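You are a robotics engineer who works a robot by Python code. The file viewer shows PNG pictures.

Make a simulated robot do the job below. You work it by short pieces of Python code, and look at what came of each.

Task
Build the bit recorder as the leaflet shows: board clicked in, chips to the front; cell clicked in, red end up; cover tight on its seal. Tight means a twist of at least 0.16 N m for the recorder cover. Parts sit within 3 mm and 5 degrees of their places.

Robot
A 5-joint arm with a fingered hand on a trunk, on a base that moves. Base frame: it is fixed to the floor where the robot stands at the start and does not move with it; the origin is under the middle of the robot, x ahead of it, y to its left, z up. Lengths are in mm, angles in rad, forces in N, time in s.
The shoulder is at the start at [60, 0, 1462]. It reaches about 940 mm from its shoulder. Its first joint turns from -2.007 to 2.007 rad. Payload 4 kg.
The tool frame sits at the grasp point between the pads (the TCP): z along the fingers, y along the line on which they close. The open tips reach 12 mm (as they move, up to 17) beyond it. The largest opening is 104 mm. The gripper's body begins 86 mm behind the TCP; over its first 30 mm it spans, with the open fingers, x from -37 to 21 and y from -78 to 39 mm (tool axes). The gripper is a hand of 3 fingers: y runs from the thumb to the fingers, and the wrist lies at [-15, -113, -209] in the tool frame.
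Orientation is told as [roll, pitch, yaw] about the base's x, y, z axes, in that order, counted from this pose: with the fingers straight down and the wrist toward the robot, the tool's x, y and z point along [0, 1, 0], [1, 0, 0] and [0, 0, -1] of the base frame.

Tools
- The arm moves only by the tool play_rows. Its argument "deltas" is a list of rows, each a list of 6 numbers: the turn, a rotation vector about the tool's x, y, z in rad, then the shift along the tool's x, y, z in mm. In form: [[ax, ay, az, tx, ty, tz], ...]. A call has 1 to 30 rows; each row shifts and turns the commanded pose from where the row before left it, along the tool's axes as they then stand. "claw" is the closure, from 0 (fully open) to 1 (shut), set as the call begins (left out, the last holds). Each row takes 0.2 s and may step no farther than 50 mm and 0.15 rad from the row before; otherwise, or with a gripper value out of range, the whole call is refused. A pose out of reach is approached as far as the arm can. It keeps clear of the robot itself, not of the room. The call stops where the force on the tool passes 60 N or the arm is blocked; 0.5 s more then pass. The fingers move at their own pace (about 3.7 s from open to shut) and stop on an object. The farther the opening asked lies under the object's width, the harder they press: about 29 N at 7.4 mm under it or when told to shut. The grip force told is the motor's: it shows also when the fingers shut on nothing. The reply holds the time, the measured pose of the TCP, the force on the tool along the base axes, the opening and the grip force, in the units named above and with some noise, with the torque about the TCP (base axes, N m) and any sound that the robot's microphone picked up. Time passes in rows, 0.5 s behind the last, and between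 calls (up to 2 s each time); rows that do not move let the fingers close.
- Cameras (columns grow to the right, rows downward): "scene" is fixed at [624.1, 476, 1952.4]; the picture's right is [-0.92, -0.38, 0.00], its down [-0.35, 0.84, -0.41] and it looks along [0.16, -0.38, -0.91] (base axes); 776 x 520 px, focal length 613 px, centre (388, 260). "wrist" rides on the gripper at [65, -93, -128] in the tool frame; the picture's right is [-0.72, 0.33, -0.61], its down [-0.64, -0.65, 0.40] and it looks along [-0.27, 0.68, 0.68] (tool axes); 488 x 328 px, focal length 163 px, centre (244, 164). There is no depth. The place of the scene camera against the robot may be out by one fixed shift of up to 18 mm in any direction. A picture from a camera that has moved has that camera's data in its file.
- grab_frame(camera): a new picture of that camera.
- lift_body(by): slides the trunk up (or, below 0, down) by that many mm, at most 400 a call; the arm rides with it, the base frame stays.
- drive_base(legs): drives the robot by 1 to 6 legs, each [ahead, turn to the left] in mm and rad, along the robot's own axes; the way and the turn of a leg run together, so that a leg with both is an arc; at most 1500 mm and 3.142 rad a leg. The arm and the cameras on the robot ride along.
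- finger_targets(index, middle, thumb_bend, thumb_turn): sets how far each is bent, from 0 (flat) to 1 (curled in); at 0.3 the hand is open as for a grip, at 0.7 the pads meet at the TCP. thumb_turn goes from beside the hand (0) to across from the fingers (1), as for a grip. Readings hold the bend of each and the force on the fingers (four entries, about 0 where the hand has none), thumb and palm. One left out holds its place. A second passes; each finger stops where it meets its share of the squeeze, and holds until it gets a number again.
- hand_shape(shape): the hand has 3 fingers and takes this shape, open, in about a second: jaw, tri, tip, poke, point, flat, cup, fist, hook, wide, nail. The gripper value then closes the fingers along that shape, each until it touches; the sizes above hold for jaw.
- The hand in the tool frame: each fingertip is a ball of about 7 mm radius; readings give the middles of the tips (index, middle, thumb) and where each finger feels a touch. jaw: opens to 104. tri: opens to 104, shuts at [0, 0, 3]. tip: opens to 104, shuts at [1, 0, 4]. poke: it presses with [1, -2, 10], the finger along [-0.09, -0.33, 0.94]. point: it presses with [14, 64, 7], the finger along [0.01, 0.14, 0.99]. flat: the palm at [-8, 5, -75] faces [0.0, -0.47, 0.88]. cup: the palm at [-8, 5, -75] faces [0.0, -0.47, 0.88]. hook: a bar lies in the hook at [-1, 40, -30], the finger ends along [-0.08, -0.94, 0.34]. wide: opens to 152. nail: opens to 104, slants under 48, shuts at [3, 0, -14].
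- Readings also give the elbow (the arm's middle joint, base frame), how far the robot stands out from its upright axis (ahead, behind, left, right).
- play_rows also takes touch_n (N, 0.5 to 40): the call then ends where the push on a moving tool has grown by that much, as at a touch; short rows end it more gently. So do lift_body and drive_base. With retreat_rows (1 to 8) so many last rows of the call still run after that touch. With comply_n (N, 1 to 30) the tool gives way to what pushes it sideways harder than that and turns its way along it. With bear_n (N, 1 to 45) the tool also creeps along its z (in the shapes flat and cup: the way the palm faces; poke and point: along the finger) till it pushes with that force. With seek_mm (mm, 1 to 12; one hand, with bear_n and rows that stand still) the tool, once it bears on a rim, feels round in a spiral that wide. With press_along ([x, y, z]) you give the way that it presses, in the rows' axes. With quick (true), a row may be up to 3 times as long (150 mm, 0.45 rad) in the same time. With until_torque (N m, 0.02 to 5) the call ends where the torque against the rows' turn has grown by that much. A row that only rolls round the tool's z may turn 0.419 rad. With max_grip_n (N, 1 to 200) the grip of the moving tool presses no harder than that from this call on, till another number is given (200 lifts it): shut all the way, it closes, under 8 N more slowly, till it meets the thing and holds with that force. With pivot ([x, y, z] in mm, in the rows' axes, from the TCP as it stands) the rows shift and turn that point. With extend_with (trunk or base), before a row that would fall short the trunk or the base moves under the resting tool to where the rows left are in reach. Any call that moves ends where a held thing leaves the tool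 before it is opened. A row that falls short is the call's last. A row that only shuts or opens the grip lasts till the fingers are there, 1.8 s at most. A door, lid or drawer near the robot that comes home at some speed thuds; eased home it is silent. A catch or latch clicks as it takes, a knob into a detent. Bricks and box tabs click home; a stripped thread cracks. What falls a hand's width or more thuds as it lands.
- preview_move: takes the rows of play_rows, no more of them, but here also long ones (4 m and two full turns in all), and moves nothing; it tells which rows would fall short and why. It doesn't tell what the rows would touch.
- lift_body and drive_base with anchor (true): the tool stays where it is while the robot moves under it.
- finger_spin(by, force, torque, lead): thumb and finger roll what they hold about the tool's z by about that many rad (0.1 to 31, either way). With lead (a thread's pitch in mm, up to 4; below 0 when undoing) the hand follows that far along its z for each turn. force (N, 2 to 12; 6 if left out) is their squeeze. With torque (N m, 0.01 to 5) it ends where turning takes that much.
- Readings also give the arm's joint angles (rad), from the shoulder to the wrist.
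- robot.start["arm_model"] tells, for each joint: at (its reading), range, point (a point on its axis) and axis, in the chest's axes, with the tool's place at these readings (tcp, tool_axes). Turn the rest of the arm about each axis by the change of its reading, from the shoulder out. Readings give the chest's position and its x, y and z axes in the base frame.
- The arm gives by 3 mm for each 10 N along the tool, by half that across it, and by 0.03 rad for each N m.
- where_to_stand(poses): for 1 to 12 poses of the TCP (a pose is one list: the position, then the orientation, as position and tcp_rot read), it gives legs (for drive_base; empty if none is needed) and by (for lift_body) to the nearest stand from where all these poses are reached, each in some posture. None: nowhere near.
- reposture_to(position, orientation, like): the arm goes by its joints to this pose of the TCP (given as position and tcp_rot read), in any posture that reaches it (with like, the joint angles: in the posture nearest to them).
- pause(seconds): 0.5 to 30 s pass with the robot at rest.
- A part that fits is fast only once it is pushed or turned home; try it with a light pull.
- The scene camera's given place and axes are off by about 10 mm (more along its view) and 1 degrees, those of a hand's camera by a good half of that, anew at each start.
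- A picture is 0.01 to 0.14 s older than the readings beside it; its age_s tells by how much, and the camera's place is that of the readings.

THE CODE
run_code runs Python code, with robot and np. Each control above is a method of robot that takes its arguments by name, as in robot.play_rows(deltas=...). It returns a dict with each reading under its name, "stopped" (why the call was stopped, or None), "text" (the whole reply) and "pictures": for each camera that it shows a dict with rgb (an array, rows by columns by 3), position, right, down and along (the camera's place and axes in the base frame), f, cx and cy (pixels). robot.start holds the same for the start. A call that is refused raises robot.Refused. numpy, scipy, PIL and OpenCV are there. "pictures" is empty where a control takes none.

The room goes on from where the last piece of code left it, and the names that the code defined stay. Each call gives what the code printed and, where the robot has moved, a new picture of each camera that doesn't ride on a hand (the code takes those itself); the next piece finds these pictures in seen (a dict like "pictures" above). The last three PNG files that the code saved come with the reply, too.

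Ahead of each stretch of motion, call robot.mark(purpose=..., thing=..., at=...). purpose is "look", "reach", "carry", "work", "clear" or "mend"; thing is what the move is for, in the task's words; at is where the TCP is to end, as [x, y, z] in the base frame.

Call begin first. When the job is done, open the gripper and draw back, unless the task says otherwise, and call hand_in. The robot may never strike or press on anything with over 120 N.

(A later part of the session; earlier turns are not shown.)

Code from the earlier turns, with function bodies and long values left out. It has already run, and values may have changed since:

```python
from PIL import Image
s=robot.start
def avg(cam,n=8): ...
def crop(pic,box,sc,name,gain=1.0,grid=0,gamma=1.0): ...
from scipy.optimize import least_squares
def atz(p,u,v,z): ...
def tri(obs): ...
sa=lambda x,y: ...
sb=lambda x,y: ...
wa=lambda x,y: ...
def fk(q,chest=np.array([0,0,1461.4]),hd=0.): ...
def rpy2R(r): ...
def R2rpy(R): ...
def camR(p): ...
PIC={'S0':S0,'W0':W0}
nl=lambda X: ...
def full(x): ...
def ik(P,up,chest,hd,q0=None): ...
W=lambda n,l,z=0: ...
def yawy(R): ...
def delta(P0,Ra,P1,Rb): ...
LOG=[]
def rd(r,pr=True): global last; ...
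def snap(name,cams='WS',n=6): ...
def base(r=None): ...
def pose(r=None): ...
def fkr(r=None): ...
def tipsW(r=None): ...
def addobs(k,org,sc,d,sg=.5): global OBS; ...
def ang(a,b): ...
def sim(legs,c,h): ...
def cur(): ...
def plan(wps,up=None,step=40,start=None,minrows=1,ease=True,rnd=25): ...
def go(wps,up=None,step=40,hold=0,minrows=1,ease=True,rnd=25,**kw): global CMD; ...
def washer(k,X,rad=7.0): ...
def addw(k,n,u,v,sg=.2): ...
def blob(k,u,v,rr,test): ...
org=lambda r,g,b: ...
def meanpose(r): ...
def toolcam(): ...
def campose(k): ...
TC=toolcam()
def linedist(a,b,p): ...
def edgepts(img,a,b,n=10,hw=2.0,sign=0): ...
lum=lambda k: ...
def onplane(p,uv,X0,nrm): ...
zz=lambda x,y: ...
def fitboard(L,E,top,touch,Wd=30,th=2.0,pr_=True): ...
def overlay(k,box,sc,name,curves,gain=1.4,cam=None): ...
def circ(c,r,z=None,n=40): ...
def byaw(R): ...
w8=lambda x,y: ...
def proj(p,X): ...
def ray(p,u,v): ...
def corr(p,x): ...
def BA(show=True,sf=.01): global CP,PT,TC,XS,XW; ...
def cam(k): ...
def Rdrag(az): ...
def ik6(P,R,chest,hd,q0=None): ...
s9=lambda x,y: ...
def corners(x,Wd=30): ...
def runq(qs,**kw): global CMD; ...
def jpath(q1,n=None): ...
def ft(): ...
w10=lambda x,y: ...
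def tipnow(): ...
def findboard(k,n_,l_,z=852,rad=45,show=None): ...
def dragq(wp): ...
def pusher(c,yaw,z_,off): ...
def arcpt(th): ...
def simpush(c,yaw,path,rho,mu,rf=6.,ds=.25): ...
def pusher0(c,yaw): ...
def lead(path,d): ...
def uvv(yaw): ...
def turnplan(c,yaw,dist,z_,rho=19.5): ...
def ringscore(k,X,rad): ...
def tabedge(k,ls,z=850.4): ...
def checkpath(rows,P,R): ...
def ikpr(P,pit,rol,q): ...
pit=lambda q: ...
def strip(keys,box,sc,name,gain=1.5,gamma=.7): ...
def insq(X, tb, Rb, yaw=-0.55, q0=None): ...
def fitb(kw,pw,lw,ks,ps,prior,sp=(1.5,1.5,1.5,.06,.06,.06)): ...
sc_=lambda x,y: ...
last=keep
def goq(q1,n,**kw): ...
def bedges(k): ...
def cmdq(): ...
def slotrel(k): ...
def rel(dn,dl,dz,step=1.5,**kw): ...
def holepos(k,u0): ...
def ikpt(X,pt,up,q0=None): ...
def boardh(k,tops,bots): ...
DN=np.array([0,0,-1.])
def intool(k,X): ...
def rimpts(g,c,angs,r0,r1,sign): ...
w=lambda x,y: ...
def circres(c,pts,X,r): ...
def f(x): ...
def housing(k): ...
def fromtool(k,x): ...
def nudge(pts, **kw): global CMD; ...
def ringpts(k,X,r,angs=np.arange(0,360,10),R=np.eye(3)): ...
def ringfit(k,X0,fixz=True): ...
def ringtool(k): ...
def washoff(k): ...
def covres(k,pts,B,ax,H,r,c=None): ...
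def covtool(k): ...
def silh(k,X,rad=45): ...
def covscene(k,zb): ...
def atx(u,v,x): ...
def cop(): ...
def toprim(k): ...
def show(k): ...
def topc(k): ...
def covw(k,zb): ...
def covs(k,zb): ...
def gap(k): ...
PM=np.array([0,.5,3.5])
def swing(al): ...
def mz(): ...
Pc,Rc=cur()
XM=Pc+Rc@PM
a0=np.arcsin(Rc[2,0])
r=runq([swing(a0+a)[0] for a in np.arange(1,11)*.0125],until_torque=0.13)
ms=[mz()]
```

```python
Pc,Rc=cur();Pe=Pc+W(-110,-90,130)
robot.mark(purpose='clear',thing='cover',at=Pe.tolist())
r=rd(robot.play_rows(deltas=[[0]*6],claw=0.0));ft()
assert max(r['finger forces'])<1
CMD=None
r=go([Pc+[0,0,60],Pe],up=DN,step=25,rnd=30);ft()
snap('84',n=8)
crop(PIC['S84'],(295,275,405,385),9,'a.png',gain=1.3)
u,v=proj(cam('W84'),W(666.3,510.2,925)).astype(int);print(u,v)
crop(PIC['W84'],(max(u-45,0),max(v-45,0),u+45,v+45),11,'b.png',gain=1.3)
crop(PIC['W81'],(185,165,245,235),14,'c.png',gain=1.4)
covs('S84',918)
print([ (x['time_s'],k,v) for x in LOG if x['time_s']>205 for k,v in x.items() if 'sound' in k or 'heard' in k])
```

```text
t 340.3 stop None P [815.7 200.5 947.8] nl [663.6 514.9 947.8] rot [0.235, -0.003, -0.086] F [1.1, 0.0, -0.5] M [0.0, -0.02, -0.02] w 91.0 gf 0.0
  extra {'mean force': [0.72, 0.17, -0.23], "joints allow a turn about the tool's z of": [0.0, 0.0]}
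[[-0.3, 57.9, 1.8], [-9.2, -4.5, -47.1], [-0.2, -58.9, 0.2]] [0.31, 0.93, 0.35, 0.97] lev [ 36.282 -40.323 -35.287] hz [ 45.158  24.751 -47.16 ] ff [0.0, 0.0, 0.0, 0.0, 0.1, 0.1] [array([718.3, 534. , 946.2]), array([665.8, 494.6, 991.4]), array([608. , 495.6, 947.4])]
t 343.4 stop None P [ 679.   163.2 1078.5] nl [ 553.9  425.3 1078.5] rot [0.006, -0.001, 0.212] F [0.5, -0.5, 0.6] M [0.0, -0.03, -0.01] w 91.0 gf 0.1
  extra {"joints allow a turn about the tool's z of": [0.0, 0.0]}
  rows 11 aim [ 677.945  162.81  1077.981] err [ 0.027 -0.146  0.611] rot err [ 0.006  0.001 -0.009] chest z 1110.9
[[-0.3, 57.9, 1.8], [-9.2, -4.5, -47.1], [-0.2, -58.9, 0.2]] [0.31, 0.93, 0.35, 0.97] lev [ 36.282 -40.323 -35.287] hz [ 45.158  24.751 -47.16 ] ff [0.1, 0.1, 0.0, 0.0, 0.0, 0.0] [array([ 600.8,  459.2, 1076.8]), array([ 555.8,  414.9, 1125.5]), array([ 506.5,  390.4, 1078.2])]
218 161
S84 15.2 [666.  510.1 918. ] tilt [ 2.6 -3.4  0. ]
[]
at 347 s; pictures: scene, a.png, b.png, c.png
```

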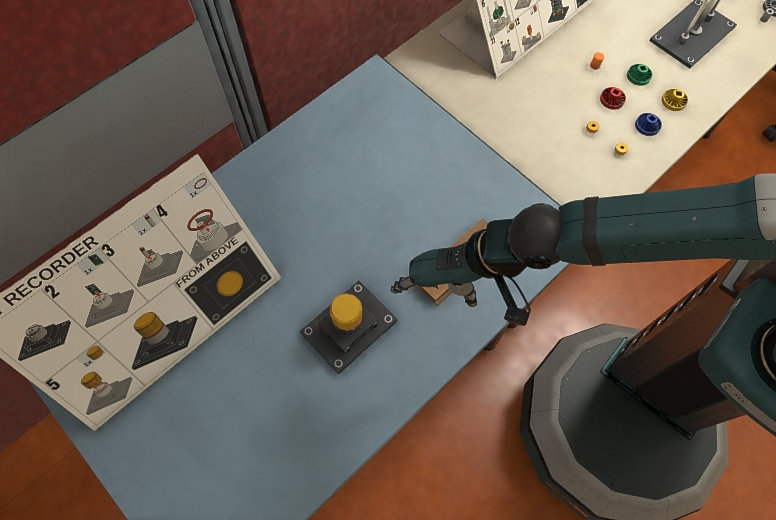

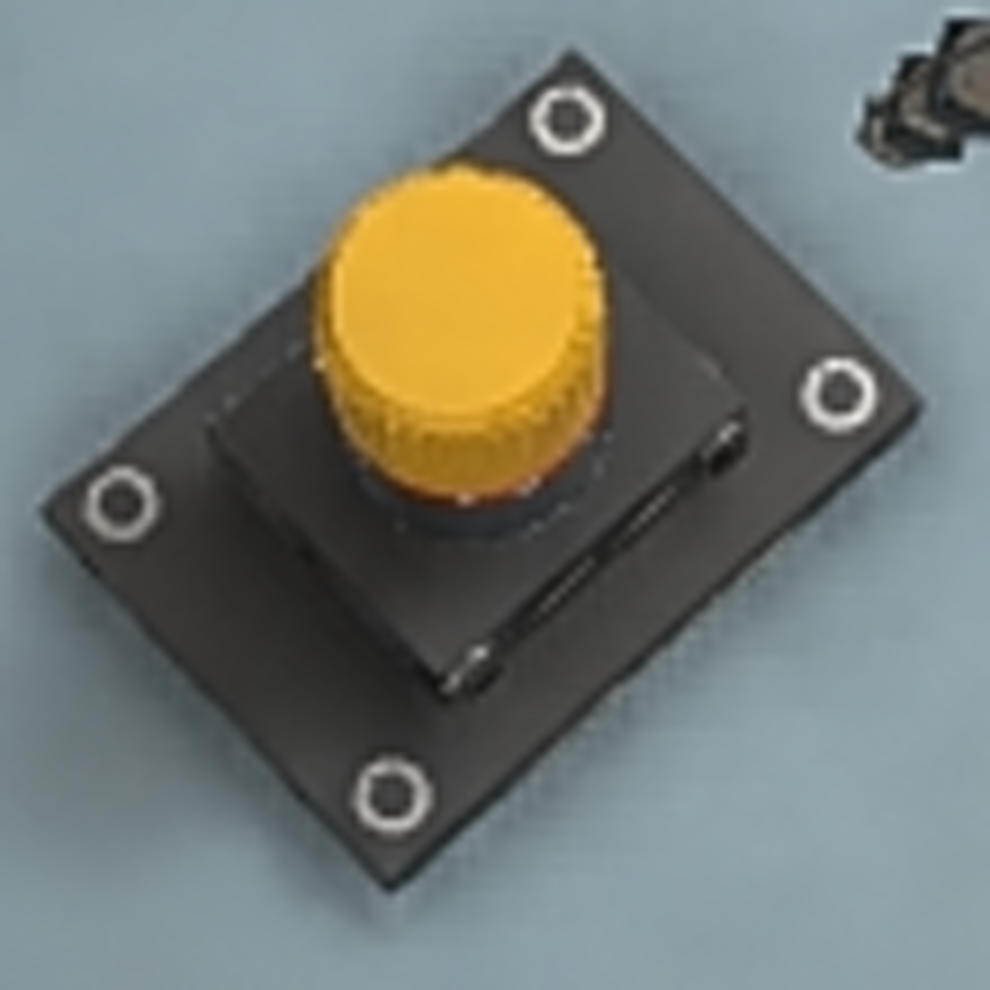

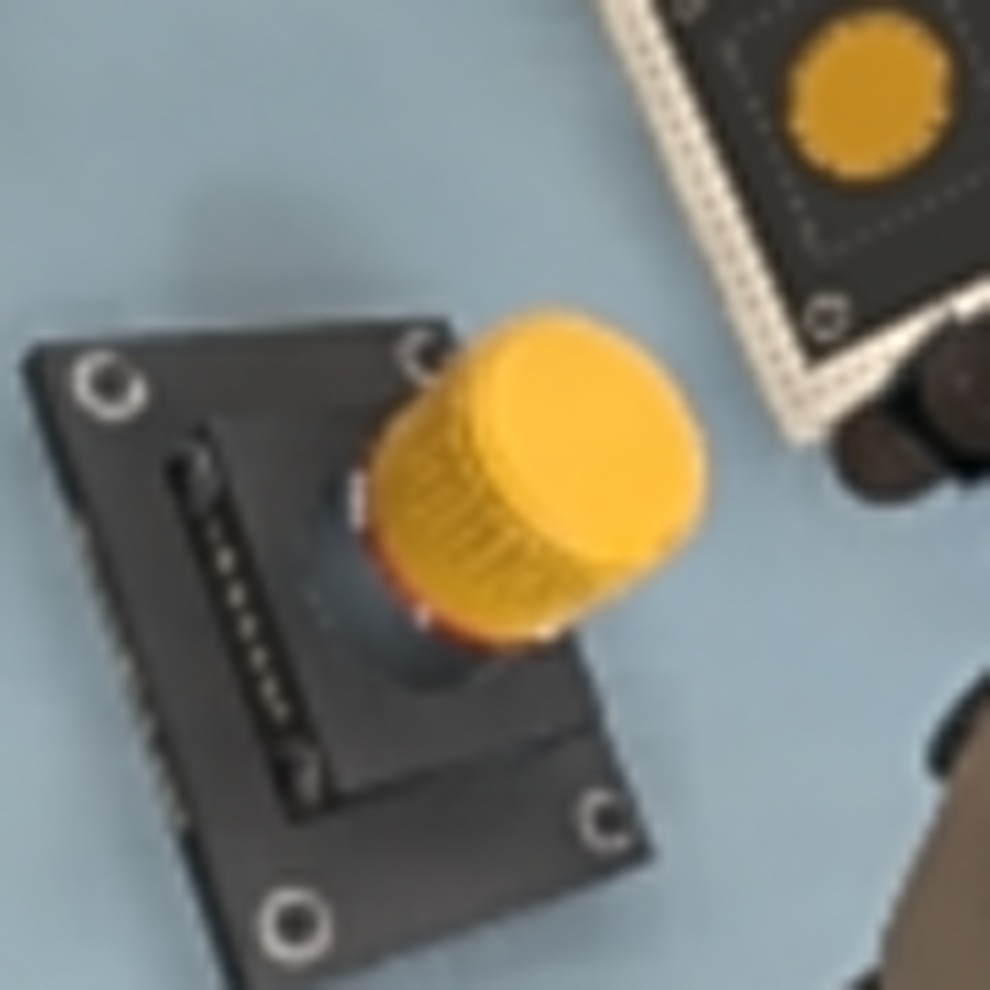

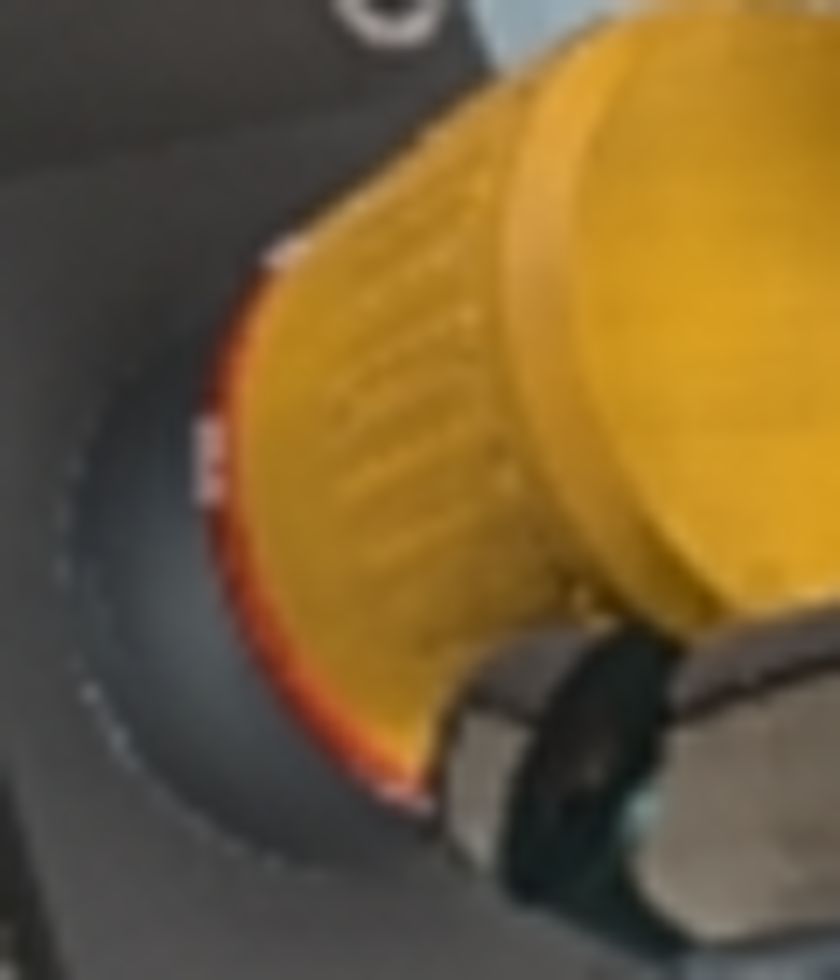

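```python
o=washoff('W84') if False else np.zeros(3)
offs=[]
for n in('w_fl','w_nr','w_nl'):
    u,r_=washer('W84',PT[n]);offs.append(atz(cam('W84'),*u,PT[n][2])-PT[n])
o=np.median(offs,0);print('off',[nl(x) for x in offs])
ps={k:silh(k,W(666.3,510.2,938)+(o if k[0]=='W' else 0)) for k in('S84','W84')}
def res(x):
    ax=np.array([x[3],x[4],1]);ax/=np.linalg.norm(ax)
    return np.r_[covres('S84',ps['S84'],x[:3],ax,x[5],x[6]),covres('W84',ps['W84'],x[:3]+o,ax,x[5],x[7])]/.3
so=least_squares(res,np.r_[W(666.3,510.2,918),.001,.001,40,26.8,26.8],loss='soft_l1')
print(so.cost,nl(so.x[:3]),'tilt',nl(np.degrees(np.r_[so.x[3:5],0])),so.x[5:])
print(sorted({k for x in LOG for k in x if k not in s and not k.startswith('stopped')}))
print([(x['time_s'],l) for x in LOG for l in x['text'].splitlines() if any(w in l for w in('snap','click','thud','crack'))])
Image.fromarray(np.vstack([robot.start['pictures']['scene']['rgb'],PIC['S84']['rgb']]).astype(np.uint8)).save('a.png')
```

```text
off [array([37.3, 10.5,  0. ]), array([ 0.6, -1.2,  0. ]), array([ 0.6, -1.4,  0. ])]
13.458334654387368 [667.  509.5 918.4] tilt [-1.7 -0.5  0. ] [40.691 27.4   27.196]
['fingers rolled', 'heard', "joints allow a turn about the tool's z of", 'mean force', 'strokes', 'touch']
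[(27.3, 'heard: thud'), (130.7, 'heard: snap'), (171.2, 'heard: snap')]
at 347 s; pictures: a.png
```

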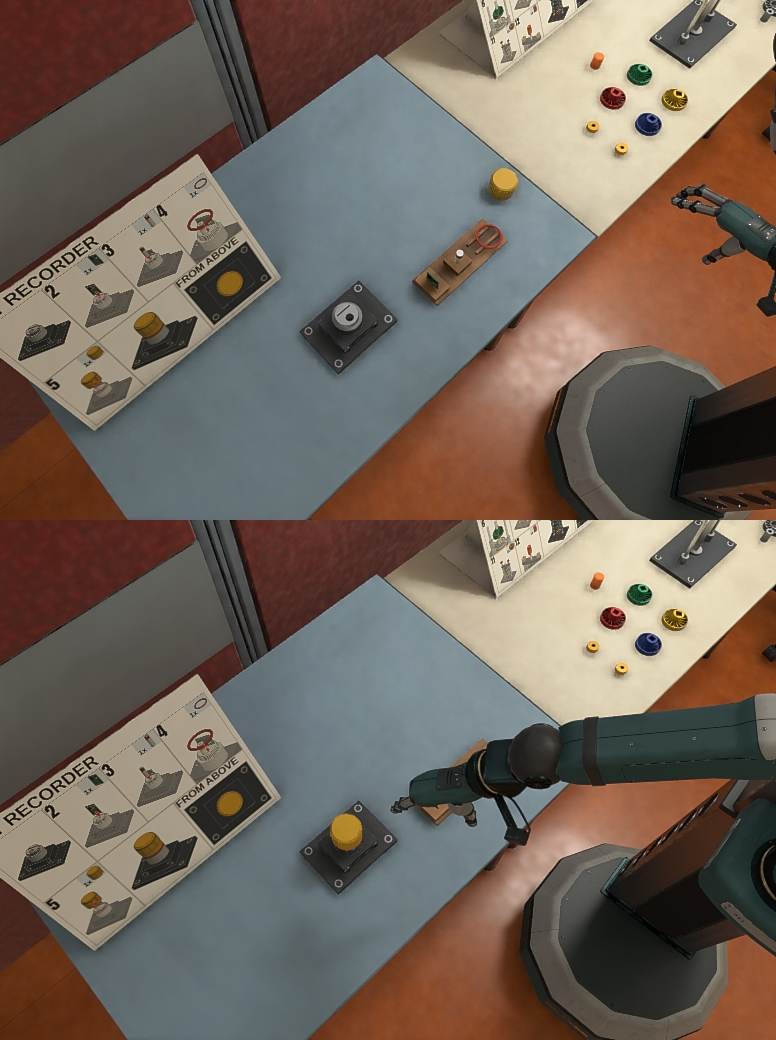

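Request:
hand_in()

```text
Handed in.
```

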